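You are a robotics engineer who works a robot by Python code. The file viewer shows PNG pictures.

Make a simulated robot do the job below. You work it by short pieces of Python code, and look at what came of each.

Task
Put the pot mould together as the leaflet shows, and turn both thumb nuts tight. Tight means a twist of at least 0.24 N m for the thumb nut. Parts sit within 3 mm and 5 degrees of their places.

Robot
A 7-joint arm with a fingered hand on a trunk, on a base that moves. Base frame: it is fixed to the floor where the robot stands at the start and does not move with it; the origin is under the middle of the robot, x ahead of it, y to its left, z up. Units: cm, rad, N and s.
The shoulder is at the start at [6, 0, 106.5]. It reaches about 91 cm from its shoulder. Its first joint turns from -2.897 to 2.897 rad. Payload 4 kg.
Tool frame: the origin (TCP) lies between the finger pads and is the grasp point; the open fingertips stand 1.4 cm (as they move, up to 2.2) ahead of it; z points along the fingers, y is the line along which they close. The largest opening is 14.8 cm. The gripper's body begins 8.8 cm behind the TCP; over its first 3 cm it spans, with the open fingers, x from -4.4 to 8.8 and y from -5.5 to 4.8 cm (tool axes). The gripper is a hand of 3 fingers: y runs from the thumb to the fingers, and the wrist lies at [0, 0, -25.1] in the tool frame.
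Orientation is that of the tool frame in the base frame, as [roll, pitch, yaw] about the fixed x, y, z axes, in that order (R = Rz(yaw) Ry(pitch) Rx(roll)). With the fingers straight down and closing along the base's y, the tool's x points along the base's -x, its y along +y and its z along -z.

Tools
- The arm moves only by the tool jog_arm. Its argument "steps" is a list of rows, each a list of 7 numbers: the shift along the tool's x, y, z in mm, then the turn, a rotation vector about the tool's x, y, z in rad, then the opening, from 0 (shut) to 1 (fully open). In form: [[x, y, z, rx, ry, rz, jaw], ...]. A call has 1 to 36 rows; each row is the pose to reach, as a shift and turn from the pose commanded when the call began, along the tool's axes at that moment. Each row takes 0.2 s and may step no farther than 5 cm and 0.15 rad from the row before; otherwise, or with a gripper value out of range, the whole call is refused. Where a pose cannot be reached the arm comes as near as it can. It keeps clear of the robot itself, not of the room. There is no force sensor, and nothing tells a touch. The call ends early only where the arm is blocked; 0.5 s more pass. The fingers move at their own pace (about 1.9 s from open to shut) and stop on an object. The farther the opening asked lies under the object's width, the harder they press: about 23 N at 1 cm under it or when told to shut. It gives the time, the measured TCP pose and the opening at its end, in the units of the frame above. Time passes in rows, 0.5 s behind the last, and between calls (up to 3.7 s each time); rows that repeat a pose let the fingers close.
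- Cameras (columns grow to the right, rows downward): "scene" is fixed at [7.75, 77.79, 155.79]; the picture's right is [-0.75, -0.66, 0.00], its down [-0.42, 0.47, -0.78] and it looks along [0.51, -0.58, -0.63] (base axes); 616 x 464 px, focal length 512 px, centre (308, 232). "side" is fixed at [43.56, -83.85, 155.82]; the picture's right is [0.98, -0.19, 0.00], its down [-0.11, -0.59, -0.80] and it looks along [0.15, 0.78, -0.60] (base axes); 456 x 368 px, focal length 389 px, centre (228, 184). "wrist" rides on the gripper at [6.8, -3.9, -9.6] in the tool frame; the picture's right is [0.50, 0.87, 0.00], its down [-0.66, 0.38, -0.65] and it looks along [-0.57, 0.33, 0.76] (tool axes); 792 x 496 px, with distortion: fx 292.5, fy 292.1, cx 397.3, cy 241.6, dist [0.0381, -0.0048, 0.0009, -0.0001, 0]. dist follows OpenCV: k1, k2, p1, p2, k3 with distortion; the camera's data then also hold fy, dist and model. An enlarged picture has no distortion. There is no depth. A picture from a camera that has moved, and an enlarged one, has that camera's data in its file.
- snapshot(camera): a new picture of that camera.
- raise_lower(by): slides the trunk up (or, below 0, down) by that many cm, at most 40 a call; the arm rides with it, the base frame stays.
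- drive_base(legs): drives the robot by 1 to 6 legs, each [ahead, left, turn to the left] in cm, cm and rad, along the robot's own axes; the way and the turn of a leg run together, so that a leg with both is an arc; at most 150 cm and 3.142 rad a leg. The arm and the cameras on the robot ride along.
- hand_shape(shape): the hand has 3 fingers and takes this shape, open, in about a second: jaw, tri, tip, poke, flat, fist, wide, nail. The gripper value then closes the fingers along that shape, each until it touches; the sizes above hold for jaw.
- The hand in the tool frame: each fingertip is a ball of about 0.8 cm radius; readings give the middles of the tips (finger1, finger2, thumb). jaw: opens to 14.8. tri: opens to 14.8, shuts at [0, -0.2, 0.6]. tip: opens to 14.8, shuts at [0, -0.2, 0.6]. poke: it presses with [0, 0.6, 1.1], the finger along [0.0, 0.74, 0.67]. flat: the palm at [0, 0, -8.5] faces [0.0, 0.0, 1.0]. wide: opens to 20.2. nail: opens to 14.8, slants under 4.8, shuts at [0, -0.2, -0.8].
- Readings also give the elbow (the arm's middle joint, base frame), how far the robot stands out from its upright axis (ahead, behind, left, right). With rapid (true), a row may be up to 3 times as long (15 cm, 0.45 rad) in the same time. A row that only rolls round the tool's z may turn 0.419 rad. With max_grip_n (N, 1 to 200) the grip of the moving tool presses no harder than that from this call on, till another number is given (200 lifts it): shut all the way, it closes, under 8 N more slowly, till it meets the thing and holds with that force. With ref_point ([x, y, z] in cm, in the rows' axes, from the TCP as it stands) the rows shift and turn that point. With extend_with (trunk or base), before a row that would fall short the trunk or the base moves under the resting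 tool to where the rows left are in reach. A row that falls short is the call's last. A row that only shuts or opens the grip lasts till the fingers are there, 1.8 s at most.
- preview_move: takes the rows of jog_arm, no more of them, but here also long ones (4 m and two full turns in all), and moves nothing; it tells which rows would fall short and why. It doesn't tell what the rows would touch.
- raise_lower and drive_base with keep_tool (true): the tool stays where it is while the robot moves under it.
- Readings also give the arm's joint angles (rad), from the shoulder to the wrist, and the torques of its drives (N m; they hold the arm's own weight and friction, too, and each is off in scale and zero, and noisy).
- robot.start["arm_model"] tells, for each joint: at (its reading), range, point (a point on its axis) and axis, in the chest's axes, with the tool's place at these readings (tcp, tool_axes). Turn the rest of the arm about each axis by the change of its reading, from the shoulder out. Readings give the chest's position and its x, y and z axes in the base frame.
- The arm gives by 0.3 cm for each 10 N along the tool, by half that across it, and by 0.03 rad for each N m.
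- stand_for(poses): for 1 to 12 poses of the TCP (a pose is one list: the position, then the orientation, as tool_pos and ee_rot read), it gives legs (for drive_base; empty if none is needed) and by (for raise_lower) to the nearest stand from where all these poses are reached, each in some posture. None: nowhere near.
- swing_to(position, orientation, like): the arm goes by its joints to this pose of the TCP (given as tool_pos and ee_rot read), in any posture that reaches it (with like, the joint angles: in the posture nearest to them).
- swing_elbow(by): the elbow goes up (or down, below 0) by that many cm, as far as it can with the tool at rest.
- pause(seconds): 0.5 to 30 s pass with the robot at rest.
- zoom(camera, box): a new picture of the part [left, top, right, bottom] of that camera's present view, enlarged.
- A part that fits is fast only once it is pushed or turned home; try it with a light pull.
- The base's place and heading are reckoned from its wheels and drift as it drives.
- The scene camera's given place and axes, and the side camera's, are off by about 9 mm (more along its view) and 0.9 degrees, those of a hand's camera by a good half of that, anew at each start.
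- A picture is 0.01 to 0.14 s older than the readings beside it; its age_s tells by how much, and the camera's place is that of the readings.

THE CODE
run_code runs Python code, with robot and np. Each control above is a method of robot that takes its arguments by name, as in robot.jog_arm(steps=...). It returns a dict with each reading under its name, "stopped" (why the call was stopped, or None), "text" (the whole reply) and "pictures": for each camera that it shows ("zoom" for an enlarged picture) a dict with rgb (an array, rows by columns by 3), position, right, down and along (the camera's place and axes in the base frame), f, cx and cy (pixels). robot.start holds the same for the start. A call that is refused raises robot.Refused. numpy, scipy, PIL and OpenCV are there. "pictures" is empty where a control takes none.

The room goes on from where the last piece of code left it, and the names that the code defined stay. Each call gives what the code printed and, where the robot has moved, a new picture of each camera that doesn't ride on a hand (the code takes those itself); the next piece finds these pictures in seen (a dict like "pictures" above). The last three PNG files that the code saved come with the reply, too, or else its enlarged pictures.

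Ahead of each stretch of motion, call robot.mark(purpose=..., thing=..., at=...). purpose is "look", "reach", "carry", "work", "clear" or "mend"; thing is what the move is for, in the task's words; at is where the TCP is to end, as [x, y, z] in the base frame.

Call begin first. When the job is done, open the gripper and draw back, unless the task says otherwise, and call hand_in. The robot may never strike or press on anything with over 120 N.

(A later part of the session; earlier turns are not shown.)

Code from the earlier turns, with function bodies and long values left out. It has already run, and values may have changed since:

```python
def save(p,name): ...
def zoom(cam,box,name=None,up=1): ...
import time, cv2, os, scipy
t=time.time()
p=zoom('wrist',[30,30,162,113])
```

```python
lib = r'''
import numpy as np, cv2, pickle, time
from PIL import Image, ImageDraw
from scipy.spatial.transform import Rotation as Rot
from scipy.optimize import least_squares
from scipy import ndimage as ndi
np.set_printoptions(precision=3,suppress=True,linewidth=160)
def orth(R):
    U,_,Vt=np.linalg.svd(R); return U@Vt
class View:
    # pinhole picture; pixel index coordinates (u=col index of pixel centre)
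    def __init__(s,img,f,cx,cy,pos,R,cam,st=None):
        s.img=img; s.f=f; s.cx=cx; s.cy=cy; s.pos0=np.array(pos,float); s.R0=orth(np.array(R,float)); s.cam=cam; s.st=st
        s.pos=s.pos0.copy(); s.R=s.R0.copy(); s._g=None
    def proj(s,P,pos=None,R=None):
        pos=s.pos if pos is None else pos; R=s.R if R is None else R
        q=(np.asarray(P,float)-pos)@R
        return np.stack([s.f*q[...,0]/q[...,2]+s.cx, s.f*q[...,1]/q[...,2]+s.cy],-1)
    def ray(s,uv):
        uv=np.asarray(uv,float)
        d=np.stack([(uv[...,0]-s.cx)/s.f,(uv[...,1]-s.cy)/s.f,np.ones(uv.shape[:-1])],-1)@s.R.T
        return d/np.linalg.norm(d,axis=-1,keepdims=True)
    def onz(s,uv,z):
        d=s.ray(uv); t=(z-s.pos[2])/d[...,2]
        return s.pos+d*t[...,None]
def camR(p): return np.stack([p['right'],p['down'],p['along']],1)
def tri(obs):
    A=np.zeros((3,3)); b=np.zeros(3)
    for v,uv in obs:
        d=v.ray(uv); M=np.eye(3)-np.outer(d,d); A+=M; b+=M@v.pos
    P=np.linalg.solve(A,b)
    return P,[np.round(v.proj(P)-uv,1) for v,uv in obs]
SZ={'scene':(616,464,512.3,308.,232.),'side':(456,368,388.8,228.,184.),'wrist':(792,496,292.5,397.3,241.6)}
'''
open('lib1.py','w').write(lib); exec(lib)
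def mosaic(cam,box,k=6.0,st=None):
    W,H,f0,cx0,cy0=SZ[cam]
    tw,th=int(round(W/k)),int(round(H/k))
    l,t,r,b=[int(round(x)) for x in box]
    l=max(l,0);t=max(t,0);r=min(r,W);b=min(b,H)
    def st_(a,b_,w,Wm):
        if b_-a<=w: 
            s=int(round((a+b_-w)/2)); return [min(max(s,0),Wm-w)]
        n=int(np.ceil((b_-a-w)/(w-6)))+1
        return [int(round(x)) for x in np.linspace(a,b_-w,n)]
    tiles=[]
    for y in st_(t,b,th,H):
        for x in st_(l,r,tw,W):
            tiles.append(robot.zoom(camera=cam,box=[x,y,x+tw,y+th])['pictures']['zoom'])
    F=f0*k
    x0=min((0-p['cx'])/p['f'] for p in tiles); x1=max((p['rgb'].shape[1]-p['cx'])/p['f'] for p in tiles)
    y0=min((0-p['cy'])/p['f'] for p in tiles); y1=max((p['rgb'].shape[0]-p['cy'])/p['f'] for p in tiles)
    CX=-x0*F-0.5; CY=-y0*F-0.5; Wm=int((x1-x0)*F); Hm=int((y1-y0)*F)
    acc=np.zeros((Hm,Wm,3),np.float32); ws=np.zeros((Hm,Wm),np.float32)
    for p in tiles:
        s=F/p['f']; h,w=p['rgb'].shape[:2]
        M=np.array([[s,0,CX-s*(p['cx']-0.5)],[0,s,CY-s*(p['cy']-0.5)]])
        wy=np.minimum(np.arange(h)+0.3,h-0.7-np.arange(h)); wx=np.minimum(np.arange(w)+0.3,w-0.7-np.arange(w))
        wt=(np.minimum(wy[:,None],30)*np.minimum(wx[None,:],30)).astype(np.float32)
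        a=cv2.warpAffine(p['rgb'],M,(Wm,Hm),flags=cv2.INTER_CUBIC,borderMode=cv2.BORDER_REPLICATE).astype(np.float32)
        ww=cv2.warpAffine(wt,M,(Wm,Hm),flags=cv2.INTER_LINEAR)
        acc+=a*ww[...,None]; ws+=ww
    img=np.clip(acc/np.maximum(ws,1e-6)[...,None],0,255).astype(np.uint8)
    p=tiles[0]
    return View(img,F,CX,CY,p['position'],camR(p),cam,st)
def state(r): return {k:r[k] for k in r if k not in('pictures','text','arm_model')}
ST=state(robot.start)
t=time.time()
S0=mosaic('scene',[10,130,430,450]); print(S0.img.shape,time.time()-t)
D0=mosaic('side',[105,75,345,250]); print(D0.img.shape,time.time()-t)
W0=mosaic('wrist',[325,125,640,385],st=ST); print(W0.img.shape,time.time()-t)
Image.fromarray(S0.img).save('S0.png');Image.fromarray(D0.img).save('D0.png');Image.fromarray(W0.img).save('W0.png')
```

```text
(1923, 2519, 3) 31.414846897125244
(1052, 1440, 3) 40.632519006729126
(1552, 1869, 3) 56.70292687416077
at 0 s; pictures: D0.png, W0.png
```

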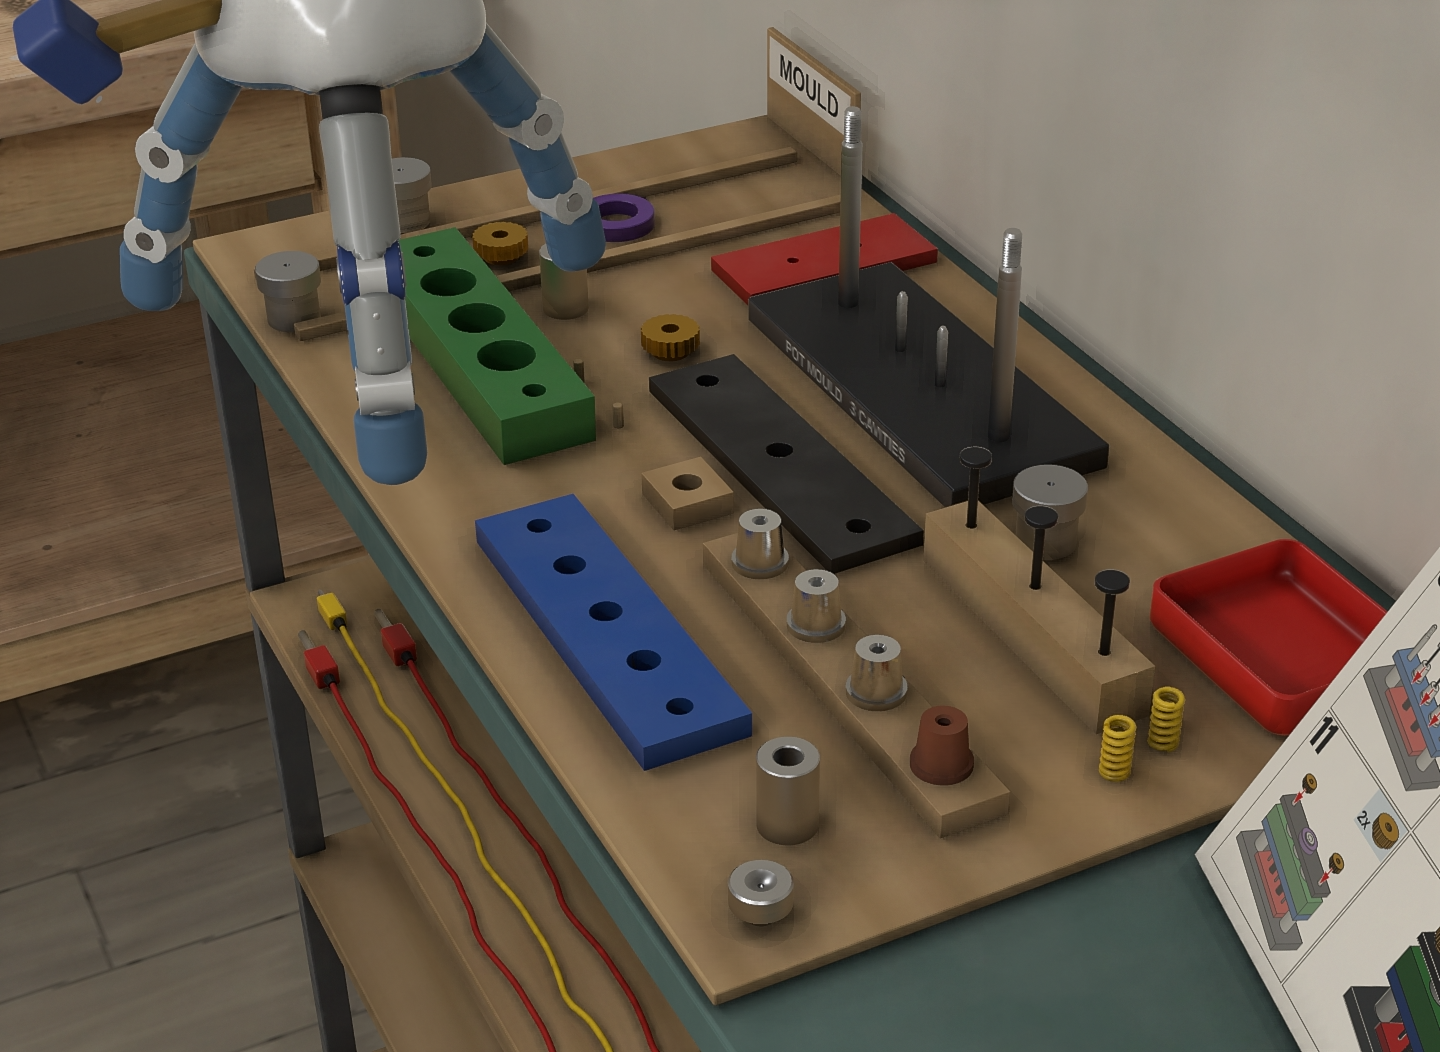

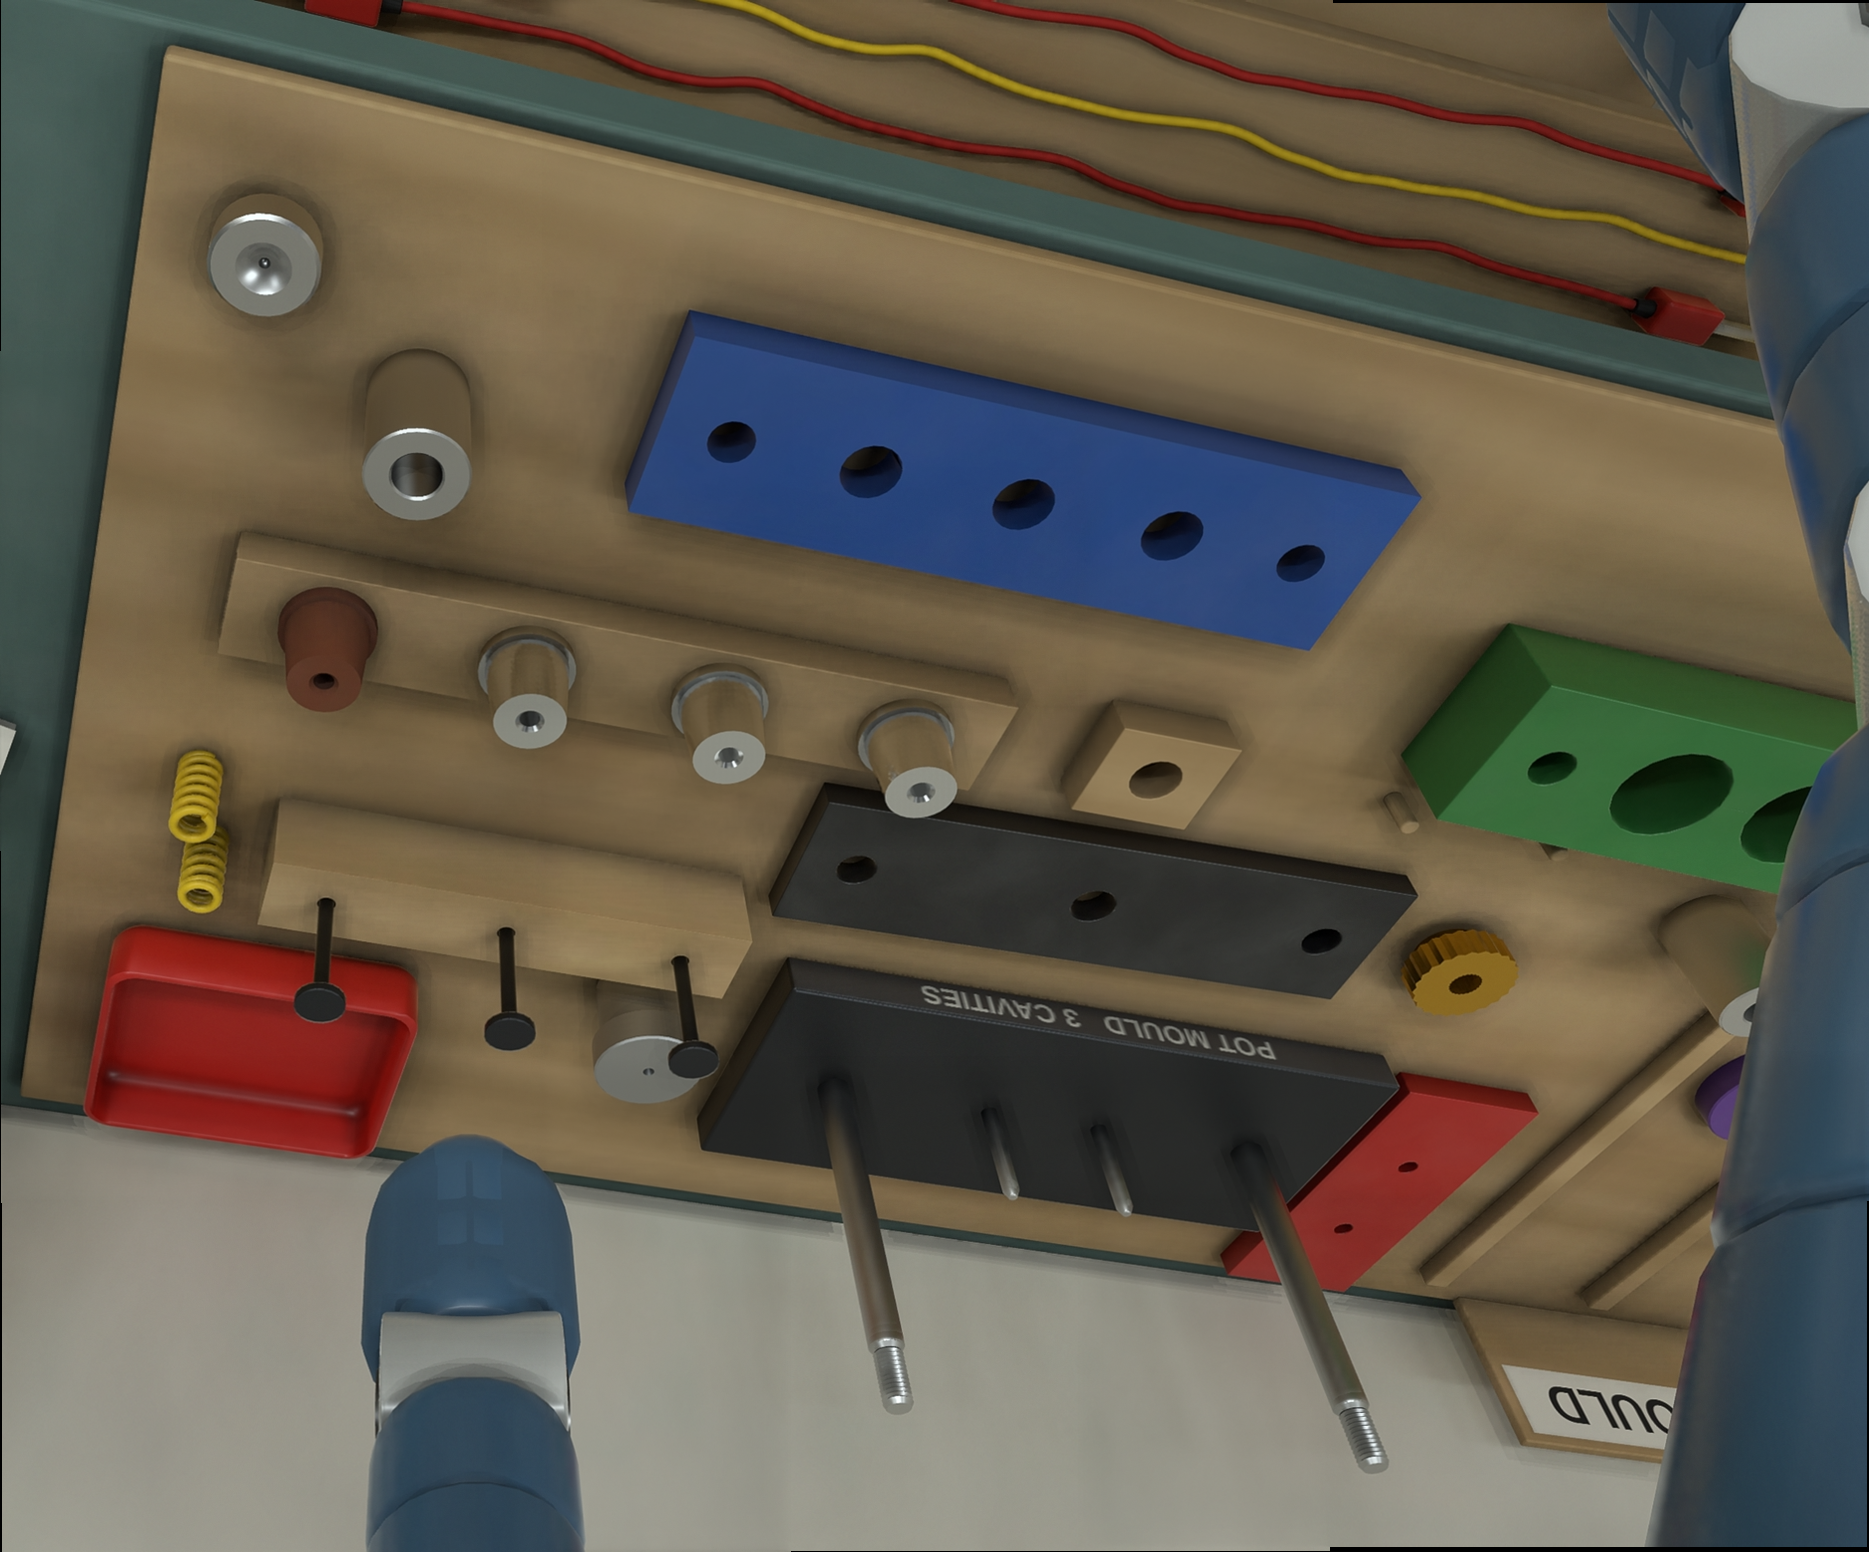

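View /workdir/runs/start0/S0.png

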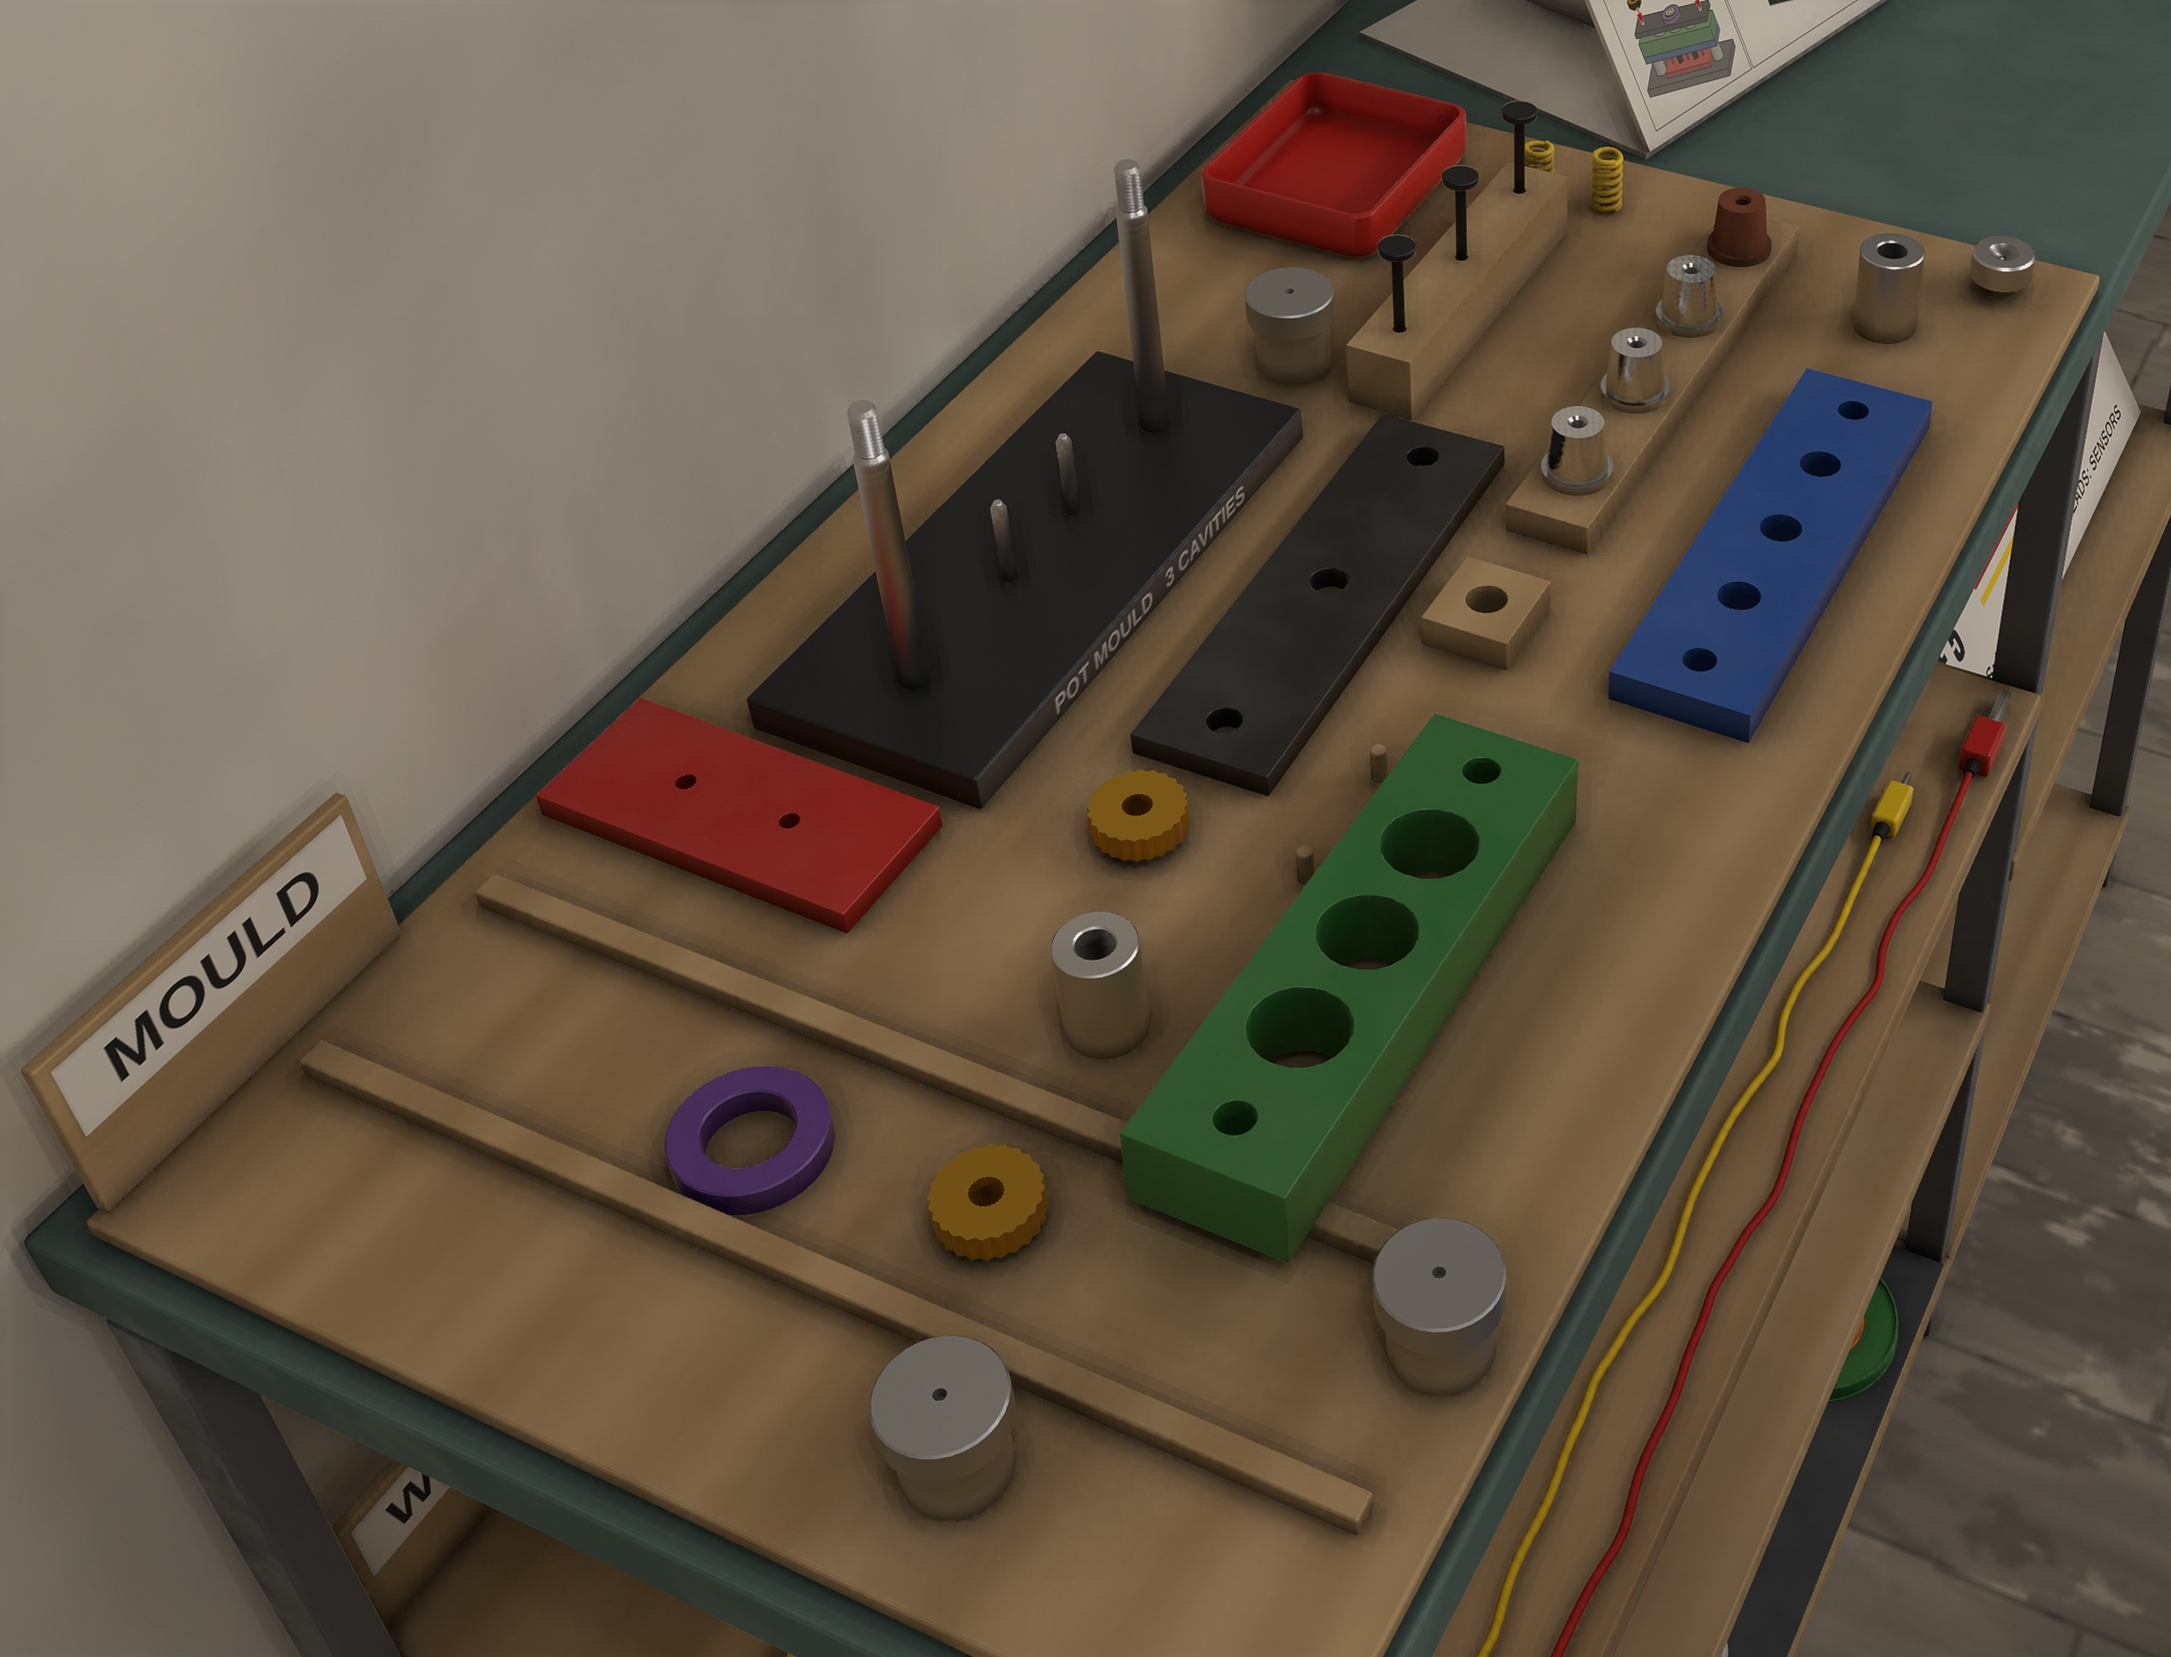

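```python
k=2519/2201
cS=dict(b1=(1878,416),b2=(1845,470),b3=(1805,535),b4=(1763,604),b5=(1723,669),k1=(1442,463),k2=(1347,588),k3=(1241,730),
g1=(1501,781),g2=(1449,856),g3=(1386,945),g4=(1317,1041),g5=(1252,1133),rf=(695,792),rn=(800,832),PR=(1142,168),PL=(873,412),pR=(1078,441),pL=(1012,509),
e1=(1540,112),e2=(1480,178),e3=(1416,249),c1=(1714,272),c2=(1659,346),c3=(1598,427),pot=(1767,203),spA=(1918,254),spB=(1110,957),bush=(2031,257),
iA=(1307,295),iB=(1459,1290),iC=(952,1413),nA=(1153,816),nB=(1000,1208),ring=(759,1146),sn=(1630,157),sf=(1560,150),wh=(1507,607))
cS={n:np.array(v)*k for n,v in cS.items()}
cD=dict(b1=(679,706),b2=(643,660),b3=(605,611),b4=(569,565),b5=(539,525),k1=(858,526),k2=(779,450),k3=(707,380),g1=(534,390),g2=(506,355),g3=(476,318),g4=(448,282),g5=(424,251),
rn=(793,260),PR=(1012,233),PL=(853,111),pR=(943,328),pL=(903,293),e1=(1112,580),e2=(1041,516),e3=(975,456),c1=(878,648),c2=(817,581),c3=(760,520),pot=(943,721),spA=(788,756),bush=(761,879),
iA=(1050,484),iB=(286,265),iC=(399,170),nA=(670,328),nB=(500,234),ring=(620,210),sn=(1120,724),sf=(1168,696),wh=(687,482))
cW=dict(b1=(731,442),b2=(870,471),b3=(1023,504),b4=(1172,536),b5=(1300,563),k1=(856,869),k2=(1093,905),k3=(1321,941),g1=(1552,768),g2=(1671,794),rn=(1408,1167),rf=(1343,1228),
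PR=(898,1403),PL=(1373,1463),pR=(1013,1196),pL=(1128,1213),e1=(319,1004),e2=(510,1033),e3=(693,1061),c1=(530,721),c2=(729,757),c3=(921,792),pot=(323,681),spA=(416,475),bush=(264,268),iA=(648,1071),nA=(1465,984),sn=(192,823),sf=(200,895),wh=(1155,780))
views=[(S0,cS),(D0,cD),(W0,cW)]
names=[n for n in cS if sum(n in c for v,c in views)>=2]
P0=np.array([tri([(v,np.array(c[n],float)) for v,c in views if n in c])[0] for n in names])
sig=[(0.6,0.011),(0.6,0.011),(0.3,0.006)]
level=[['b1','b2','b3','b4','b5'],['k1','k2','k3'],['rn','rf'],['PR','PL'],['e1','e2','e3'],['c1','c2','c3'],['iA','iB','iC'],['nA','nB'],['sn','sf']]
def res(x):
    r=[];P=x[18:].reshape(-1,3)
    for i,(v,c) in enumerate(views):
        d=x[6*i:6*i+6]; v.pos=v.pos0+d[:3]; v.R=Rot.from_rotvec(d[3:]).as_matrix()@v.R0
        r+=list(d[:3]/sig[i][0])+list(d[3:]/sig[i][1])
        for j,n in enumerate(names):
            if n in c: r+=list((v.proj(P[j])-c[n])/0.8)
    for g in level:
        z=np.array([P[names.index(n),2] for n in g]); r+=list((z-z.mean())/0.02)
    return np.array(r)
o=least_squares(res,np.r_[np.zeros(18),P0.ravel()],loss='soft_l1'); res(o.x)
print(o.x[:18].reshape(3,6))
PT={n:o.x[18:].reshape(-1,3)[j] for j,n in enumerate(names)}
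for n in names: print(n,PT[n],[np.round(v.proj(PT[n])-c[n],1) for v,c in views if n in c])
```

```text
[[-0.145 -0.249 -1.952  0.     0.005 -0.007]
 [ 0.183 -0.719  0.037  0.     0.007  0.012]
 [-0.009  0.211  0.15  -0.002 -0.    -0.005]]
b1 [56.039  1.287 87.297] [array([ 0.3, -0.1]), array([ 0.4, -0. ]), array([0.2, 0. ])]
b2 [54.892  5.153 87.3  ] [array([0.3, 0.2]), array([0.5, 0.2]), array([0.1, 0.2])]
b3 [53.618  9.542 87.299] [array([0.2, 0.1]), array([ 0.3, -0.1]), array([0.1, 0. ])]
b4 [52.332 13.924 87.301] [array([-0.2,  0. ]), array([ 0.1, -0.6]), array([-0.1, -0.4])]
b5 [51.203 17.807 87.299] [array([-0.2, -0.2]), array([-0.2,  0.3]), array([0.1, 0. ])]
k1 [67.831 15.153 86.905] [array([ 0. , -0.2]), array([ 0.2, -0.2]), array([ 0.1, -0.2])]
k2 [65.19  23.334 86.907] [array([0.5, 0.4]), array([ 0.3, -0.2]), array([-0.1,  0.5])]
k3 [62.542 31.521 86.913] [array([-0.2, -0.1]), array([0.3, 0.5]), array([ 0.2, -0.2])]
g1 [52.263 28.855 88.998] [array([0.1, 0.1]), array([-0.2, -0.2]), array([-0.2,  0.1])]
g2 [51.1   32.739 89.153] [array([-0.1, -0.1]), array([-0.1,  0.2]), array([ 0.1, -0. ])]
g3 [49.808 37.083 89.352] [array([0.1, 0.1]), array([ 0.2, -0.1])]
g4 [48.544 41.447 89.561] [array([0.1, 0.1]), array([ 0.2, -0.1])]
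g5 [47.391 45.308 89.763] [array([-0., -0.]), array([-0.1,  0.1])]
rf [74.699 46.365 86.921] [array([-0., -0.]), array([0., 0.])]
rn [70.328 45.135 86.923] [array([-0.3, -0.4]), array([-0.4,  0.4]), array([ 0.1, -0.3])]
PR [77.141 21.402 99.954] [array([0.3, 0.4]), array([0.4, 0. ]), array([0.1, 0.5])]
PL [72.309 37.864 99.958] [array([0.3, 0.8]), array([0.1, 0.2]), array([-0.2,  1.1])]
pR [75.349 27.441 91.273] [array([0. , 0.2]), array([-0.4, -0.7]), array([-0.5,  0. ])]
pL [74.031 31.832 91.281] [array([-0.3, -0.1]), array([-1.4, -0.3]), array([-0.5, -0.2])]
e1 [76.25  -0.49  93.149] [array([-0.1, -0.2]), array([ 0.3, -0.2]), array([ 0.1, -0.5])]
e2 [74.521  5.351 93.145] [array([-0. ,  0.1]), array([-0. , -0.8]), array([-0.2, -0.2])]
e3 [72.796 11.149 93.145] [array([ 0.1, -0.1]), array([ 0.3, -0.2]), array([ 0.1, -0.1])]
c1 [65.428  0.572 89.956] [array([-0.2, -0.1]), array([-0.2, -0.4]), array([-0.2, -0.2])]
c2 [63.703  6.39  89.965] [array([-0.2,  0.4]), array([-0.5,  0.2]), array([-0.3,  0.1])]
c3 [62.002 12.236 89.953] [array([0.5, 0.3]), array([-0. , -0.4]), array([-0.2,  0.4])]
pot [67.088 -5.309 89.94 ] [array([-0.1, -0. ]), array([ 0.2, -0.4]), array([-0. , -0.3])]
spA [59.729 -6.427 89.895] [array([-0.1, -0.3]), array([0. , 0.4]), array([ 0.2, -0. ])]
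bush [ 57.411 -12.104  87.964] [array([-0.4, -0.9]), array([-0.4,  1.9]), array([0.3, 0.1])]
iA [77.519 13.02  89.716] [array([ 0., -0.]), array([ 0.6, -0.3]), array([ 0.2, -0.4])]
iB [39.082 45.279 89.711] [array([0.2, 0.1]), array([ 0.4, -0.6])]
iC [46.729 57.121 89.717] [array([0.2, 0.2]), array([ 1.5, -0.3])]
nA [61.216 36.935 87.527] [array([-0.4, -0.5]), array([-0.1,  0.3]), array([ 0.3, -0.4])]
nB [52.439 51.063 87.529] [array([-0.2, -0.1]), array([-0.4,  0.4])]
ring [60.266 54.177 86.886] [array([-0.3, -0.3]), array([-5.2,  1.3])]
sn [75.325 -5.746 88.784] [array([0. , 0.5]), array([-0.7,  1.1]), array([-0.2,  1.4])]
sf [78.194 -4.127 88.778] [array([ 0.3, -0. ]), array([-0.1,  0.5]), array([0.1, 0.7])]
wh [59.542 20.452 87.307] [array([-0.2, -0.2]), array([-0., -0.]), array([ 0.1, -0.3])]
at 0 s; pictures: none, as the robot has not moved
```

```python
lib2 = r'''
def unit(v): v=np.asarray(v,float); return v/np.linalg.norm(v,axis=-1,keepdims=True)
def Rz(a): return Rot.from_rotvec([0,0,a]).as_matrix()
def RV(v): return Rot.from_rotvec(v).as_matrix()
EZ=np.array([0,0,1.])
def circ(v,c,r,ax=EZ,mode='all',n=48,cam=None):
    # circle samples; mode: all / near (half toward camera) / far
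    c=np.asarray(c,float); ax=unit(ax); w=v.pos-c; e1=unit(w-ax*(w@ax)); e2=np.cross(ax,e1)
    if mode=='all': a=np.linspace(-np.pi,np.pi,n,endpoint=False)
    elif mode=='near': a=np.linspace(-1.25,1.25,n//2)
    elif mode=='far': a=np.pi+np.linspace(-1.35,1.35,n//2)
    else: a=np.linspace(mode[0],mode[1],n//2)
    P=c+r*(np.cos(a)[:,None]*e1+np.sin(a)[:,None]*e2); T=-np.sin(a)[:,None]*e1+np.cos(a)[:,None]*e2
    return P,T
def seg(a,b,n=20,m=0.06):
    a=np.asarray(a,float);b=np.asarray(b,float); t=np.linspace(m,1-m,n)[:,None]
    return a+(b-a)*t,np.tile(unit(b-a),(n,1))
def sil(v,c0,r0,c1,r1,n=12,m=0.08,sides=(1,-1)):
    c0=np.asarray(c0,float);c1=np.asarray(c1,float); L=np.linalg.norm(c1-c0); ax=(c1-c0)/L
    w=v.pos-c0; h=w@ax; wp=w-ax*h; D=np.linalg.norm(wp); e1=wp/D; e2=np.cross(ax,e1)
    ca=np.clip((r0+(r1-r0)*h/L)/D,-0.99,0.99); sa=np.sqrt(1-ca*ca); out=[]
    for s in sides:
        e=ca*e1+s*sa*e2; out.append(seg(c0+r0*e,c1+r1*e,n,m))
    return cat(out)
def cat(l): return np.concatenate([a for a,b in l]),np.concatenate([b for a,b in l])
def boxe(v,c,R,L,W,H,n=20,bottom=True,vis=None):
    # c: middle of top face; R columns: long, wide, up
    c=np.asarray(c,float); K=[c+R@np.array([sx*L/2,sy*W/2,0]) for sx,sy in((1,1),(-1,1),(-1,-1),(1,-1))]
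    N=[R[:,1],-R[:,0],-R[:,1],R[:,0]]; dn=-R[:,2]*H; out=[]
    if vis is None: vis=[unit(v.pos-K[i])@N[i]>0.08 for i in range(4)]
    for i in range(4):
        a,b=K[i],K[(i+1)%4]; m=n if i%2==0 else max(n//2,6)
        out.append(seg(a,b,m))
        if bottom and vis[i]: out.append(seg(a+dn,b+dn,m))
        if bottom and (vis[i] or vis[i-1]): out.append(seg(a,a+dn,3,0.25))
    return cat(out)
def smooth(v):
    if v._g is None: v._g=cv2.GaussianBlur(np.sqrt(v.img.astype(np.float32)+4)*16,(0,0),0.9)
    return v._g
def edges(v,P,T,rng,thr=2.5):
    g=smooth(v); uv=v.proj(P); t=unit(v.proj(P+T*0.01)-uv); nrm=np.stack([t[:,1],-t[:,0]],1)
    s=np.arange(-rng-1.5,rng+1.51,0.5); prof=0
    for k in(-2,-1,0,1,2):
        Q=(uv[:,None,:]+nrm[:,None,:]*s[None,:,None]+t[:,None,:]*k).astype(np.float32)
        prof=prof+cv2.remap(g,Q[...,0],Q[...,1],cv2.INTER_CUBIC,borderMode=cv2.BORDER_REPLICATE)/5
    d=np.linalg.norm(prof[:,2:]-prof[:,:-2],axis=-1)/np.sqrt(3); ss=s[1:-1]
    pk=(d[:,1:-1]>=d[:,2:])&(d[:,1:-1]>=d[:,:-2])
    sc=np.where(pk,d[:,1:-1]*np.exp(-0.5*(ss[1:-1]/(rng*0.8))**2),0); i=sc.argmax(1)+1; j=np.arange(len(i))
    a,b,c=d[j,i-1],d[j,i],d[j,i+1]; off=ss[i]+0.5*np.clip(0.5*(a-c)/np.minimum(a-2*b+c,-1e-6),-1,1)
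    h,w=g.shape[:2]
    ok=(b>thr)&(sc.max(1)>0)&(uv[:,0]>rng+3)&(uv[:,0]<w-rng-4)&(uv[:,1]>rng+3)&(uv[:,1]<h-rng-4)
    if getattr(v,'mask',None) is not None:
        ok&=~v.mask[np.clip(uv[:,1].astype(int),0,h-1),np.clip(uv[:,0].astype(int),0,w-1)]
    return uv+nrm*off[:,None],nrm,ok
LAST={}
def fit(model,x0,views,rngs=(8,5,3,2),prior=None,setup=None,thr=2.5,verbose=True,fs=0.7):
    x=np.array(x0,float)
    for rng in rngs:
        if setup: setup(x)
        M=[edges(v,*model(x,v),rng*getattr(v,'rs',1),thr) for v in views]
        def res(y,pr=True):
            if setup: setup(y)
            r=[(((v.proj(model(y,v)[0])-q)*n).sum(1))[ok]/getattr(v,'rs',1) for v,(q,n,ok) in zip(views,M)]
            if not pr: return r
            sc=max(fs,rng/5); r=np.concatenate(r); r=np.sign(r)*sc*np.sqrt(np.log1p((r/sc)**2))
            return np.r_[r,prior(y)] if prior else r
        o=least_squares(res,x,x_scale='jac',max_nfev=25); x=o.x
    rr=res(x,False); J=o.jac
    sd=np.sqrt(np.abs(np.diag(np.linalg.pinv(J.T@J))))*0.7
    LAST.update(x=x,M=M,model=model,views=views,sd=sd,rr=rr)
    if verbose: print('  fit',x,'sd',sd,' inl',['%d/%d %.2f'%((abs(r)<1).sum(),len(m[2]),np.median(abs(r)) if len(r) else -1) for r,m in zip(rr,M)])
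    return x
def tile(v,P=None,size=420,pad=25,pts=None,box=None,gamma=0.75,ctr=None,rad=None):
    if ctr is not None:
        c=v.proj(ctr); r=rad*v.f/((np.asarray(ctr)-v.pos)@v.R[:,2]); box=[c[0]-r,c[1]-r,c[0]+r,c[1]+r]
    if box is None:
        uv=v.proj(P); lo=uv.min(0)-pad; hi=uv.max(0)+pad; c=(lo+hi)/2; r=(hi-lo).max()/2; box=[c[0]-r,c[1]-r,c[0]+r,c[1]+r]
    s=size/max(box[2]-box[0],box[3]-box[1]); M=np.array([[s,0,-box[0]*s],[0,s,-box[1]*s]])
    src=v.img if s>0.7 else cv2.GaussianBlur(v.img,(0,0),0.4/s)
    im=cv2.warpAffine(src,M,(int((box[2]-box[0])*s+.5),int((box[3]-box[1])*s+.5)),flags=cv2.INTER_CUBIC)
    im=(255*(im/255.)**gamma).astype(np.uint8)
    if P is not None:
        for u in (v.proj(P)-box[:2])*s: cv2.circle(im,(int(u[0]*8),int(u[1]*8)),7,(255,0,255),-1,cv2.LINE_AA,3)
    if pts is not None:
        for u in (pts-box[:2])*s: cv2.circle(im,(int(u[0]*8),int(u[1]*8)),5,(0,255,0),-1,cv2.LINE_AA,3)
    return im
def sheet(ims,name='o.png',cols=None):
    cols=cols or len(ims); h=max(i.shape[0] for i in ims); w=max(i.shape[1] for i in ims); rows=-(-len(ims)//cols)
    out=np.zeros((rows*h,cols*w,3),np.uint8)
    for k,i in enumerate(ims): out[k//cols*h:k//cols*h+i.shape[0],k%cols*w:k%cols*w+i.shape[1]]=i
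    Image.fromarray(out).save(name)
def lasttiles(size=420,pad=25):
    return [tile(v,LAST['model'](LAST['x'],v)[0],size,pad*getattr(v,'rs',1)) for v in LAST['views']]
'''
open('lib2.py','w').write(lib2); exec(lib2)
V3=[S0,D0,W0]
def plate_model(holes):
    def m(x,v):
        c=x[:3]; R=Rz(x[3])@RV([0,x[4],0]); L,W,H=x[5:8]
        out=[boxe(v,c,R,L,W,H,vis=[unit(v.pos-c0)@n_>0.08 for n_ in (R0_[:,1],-R0_[:,0],-R0_[:,1],R0_[:,0])])]
        for (k,i,j) in holes: out.append(circ(v,c+R[:,0]*k*x[i],x[j],R[:,2],n=24))
        return cat(out)
    return m
def yawof(a,b): d=PT[b]-PT[a]; return np.arctan2(d[1],d[0])
PL={}
ims=[]
for nm,c0,yaw,pit,dims,holes in [
 ('blue',PT['b3'],yawof('b1','b5'),0,[22,6,1.4,8.6,4.6,0.65,0.85],[(-1,8,10),(1,8,10),(-1,9,11),(0,9,11),(1,9,11)]),
 ('black',PT['k2'],yawof('k1','k3'),0,[21,5.4,1.0,8.6,0.65,0.7],[(-1,8,9),(1,8,9),(0,8,10)]),
 ('green',PT['g3'],yawof('g1','g5'),-0.0446,[22,5.4,3.0,8.6,4.6,0.65,1.65],[(-1,8,10),(1,8,10),(-1,9,11),(0,9,11),(1,9,11)]),
 ('red',(PT['rn']+PT['rf'])/2,yawof('rn','rf'),0,[13,6,1.0,2.3,0.35],[(-1,8,9),(1,8,9)]),
 ('base',np.r_[((PT['PR']+PT['PL'])/2)[:2],87.5],yawof('PR','PL'),0,[25,10,1.6],[])]:
    R0_=Rz(yaw); print(nm)
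    PL[nm]=fit(plate_model(holes),np.r_[c0,yaw,pit,dims],V3,rngs=(20,12,8,5,3,2))
    ims+=lasttiles(400)
sheet(ims[:9],'a.png',3); sheet(ims[9:],'b.png',3)
```

```text
blue
  fit [53.621  9.541 87.308  1.855  0.    21.275  5.672  1.403  8.609  4.558  0.648  0.839] sd [0.002 0.002 0.002 0.    0.    0.007 0.004 0.007 0.004 0.004 0.002 0.002]  inl ['219/219 0.14', '219/219 0.15', '219/219 0.19']
black
  fit [65.178 23.34  86.907  1.884  0.001 21.214  5.623  0.943  8.602  0.648  0.737] sd [0.003 0.003 0.003 0.    0.    0.009 0.006 0.007 0.005 0.003 0.005]  inl ['166/171 0.24', '169/171 0.19', '163/171 0.25']
green
  fit [49.82  37.079 89.378  1.858 -0.045 21.212  5.629  2.98   8.598  4.554  0.661  1.664] sd [0.002 0.002 0.003 0.    0.    0.008 0.005 0.007 0.004 0.004 0.003 0.002]  inl ['218/219 0.22', '203/219 0.20', '115/219 0.25']
red
  fit [72.516 45.764 86.917  0.279 -0.002 13.303  5.63   0.948  2.269  0.352] sd [0.004 0.003 0.003 0.001 0.001 0.013 0.007 0.008 0.005 0.003]  inl ['145/147 0.25', '101/147 0.54', '122/147 0.25']
base
  fit [74.664 29.874 87.533  1.86  -0.001 24.554  9.88   1.626] sd [0.006 0.006 0.007 0.001 0.001 0.013 0.008 0.008]  inl ['75/99 0.22', '64/99 0.29', '85/99 0.22']
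at 0 s; pictures: a.png, b.png
```

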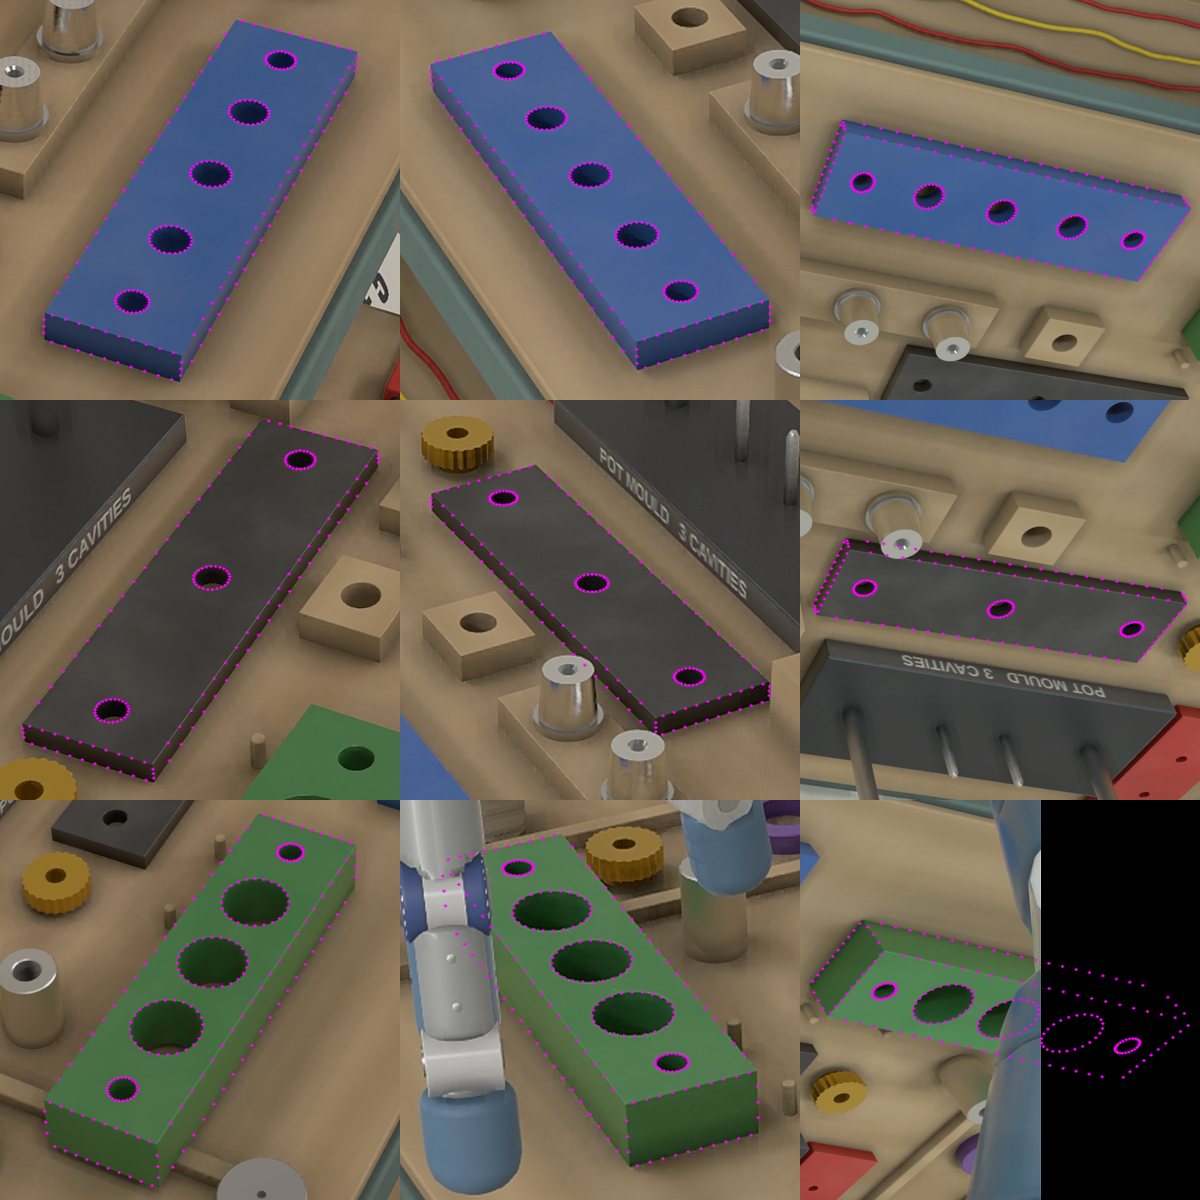

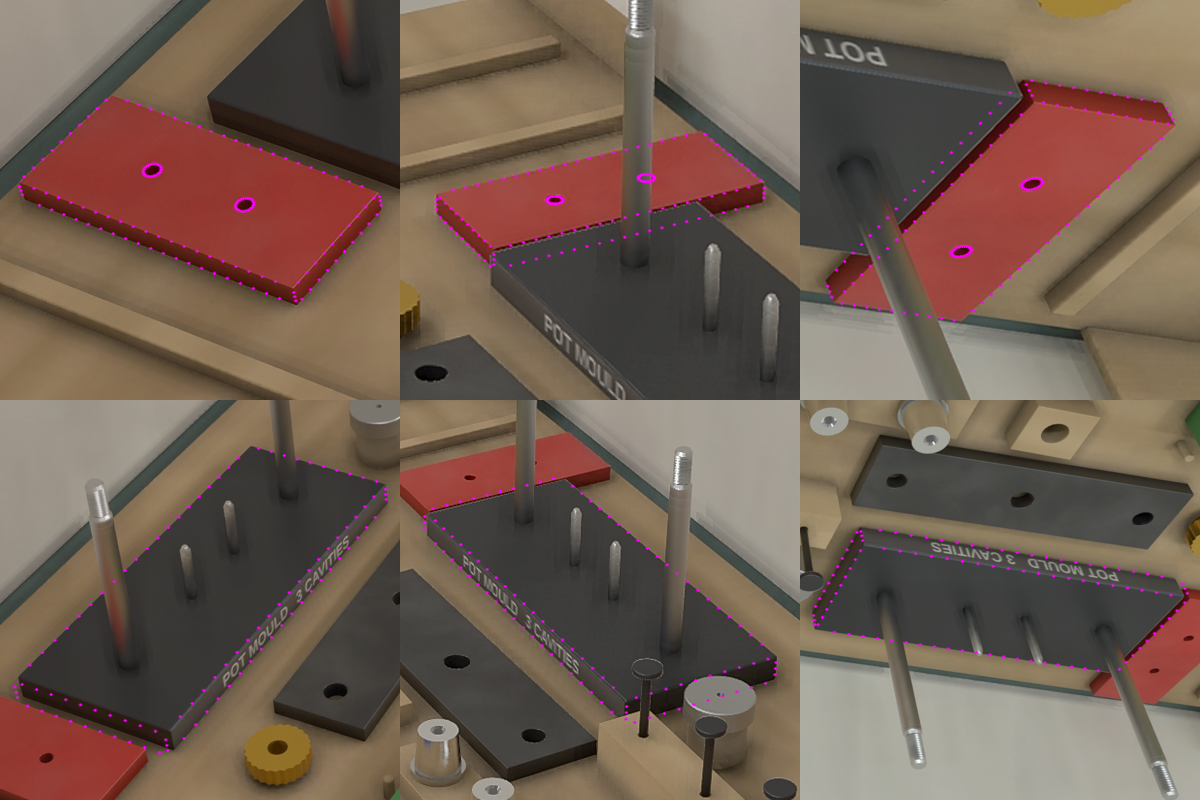

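```python
PT['spB']=S0.onz(cS['spB'],89.9)
ims=[]
for n,dz,r in [('PR',-1.5,2.5),('pL',-1.5,2.5),('e1',-2.5,3.5),('c2',-1.3,2.6),('bush',-1,2.4),('iB',-2,3.2),('nA',-0.8,2.6),('sn',-1.5,2.4)]:
    for v in (S0,D0,W0)[:2]: ims.append(tile(v,ctr=PT[n]+[0,0,dz],rad=r,size=300))
sheet(ims,'a.png',4)
```

```text
at 0 s; pictures: a.png
```

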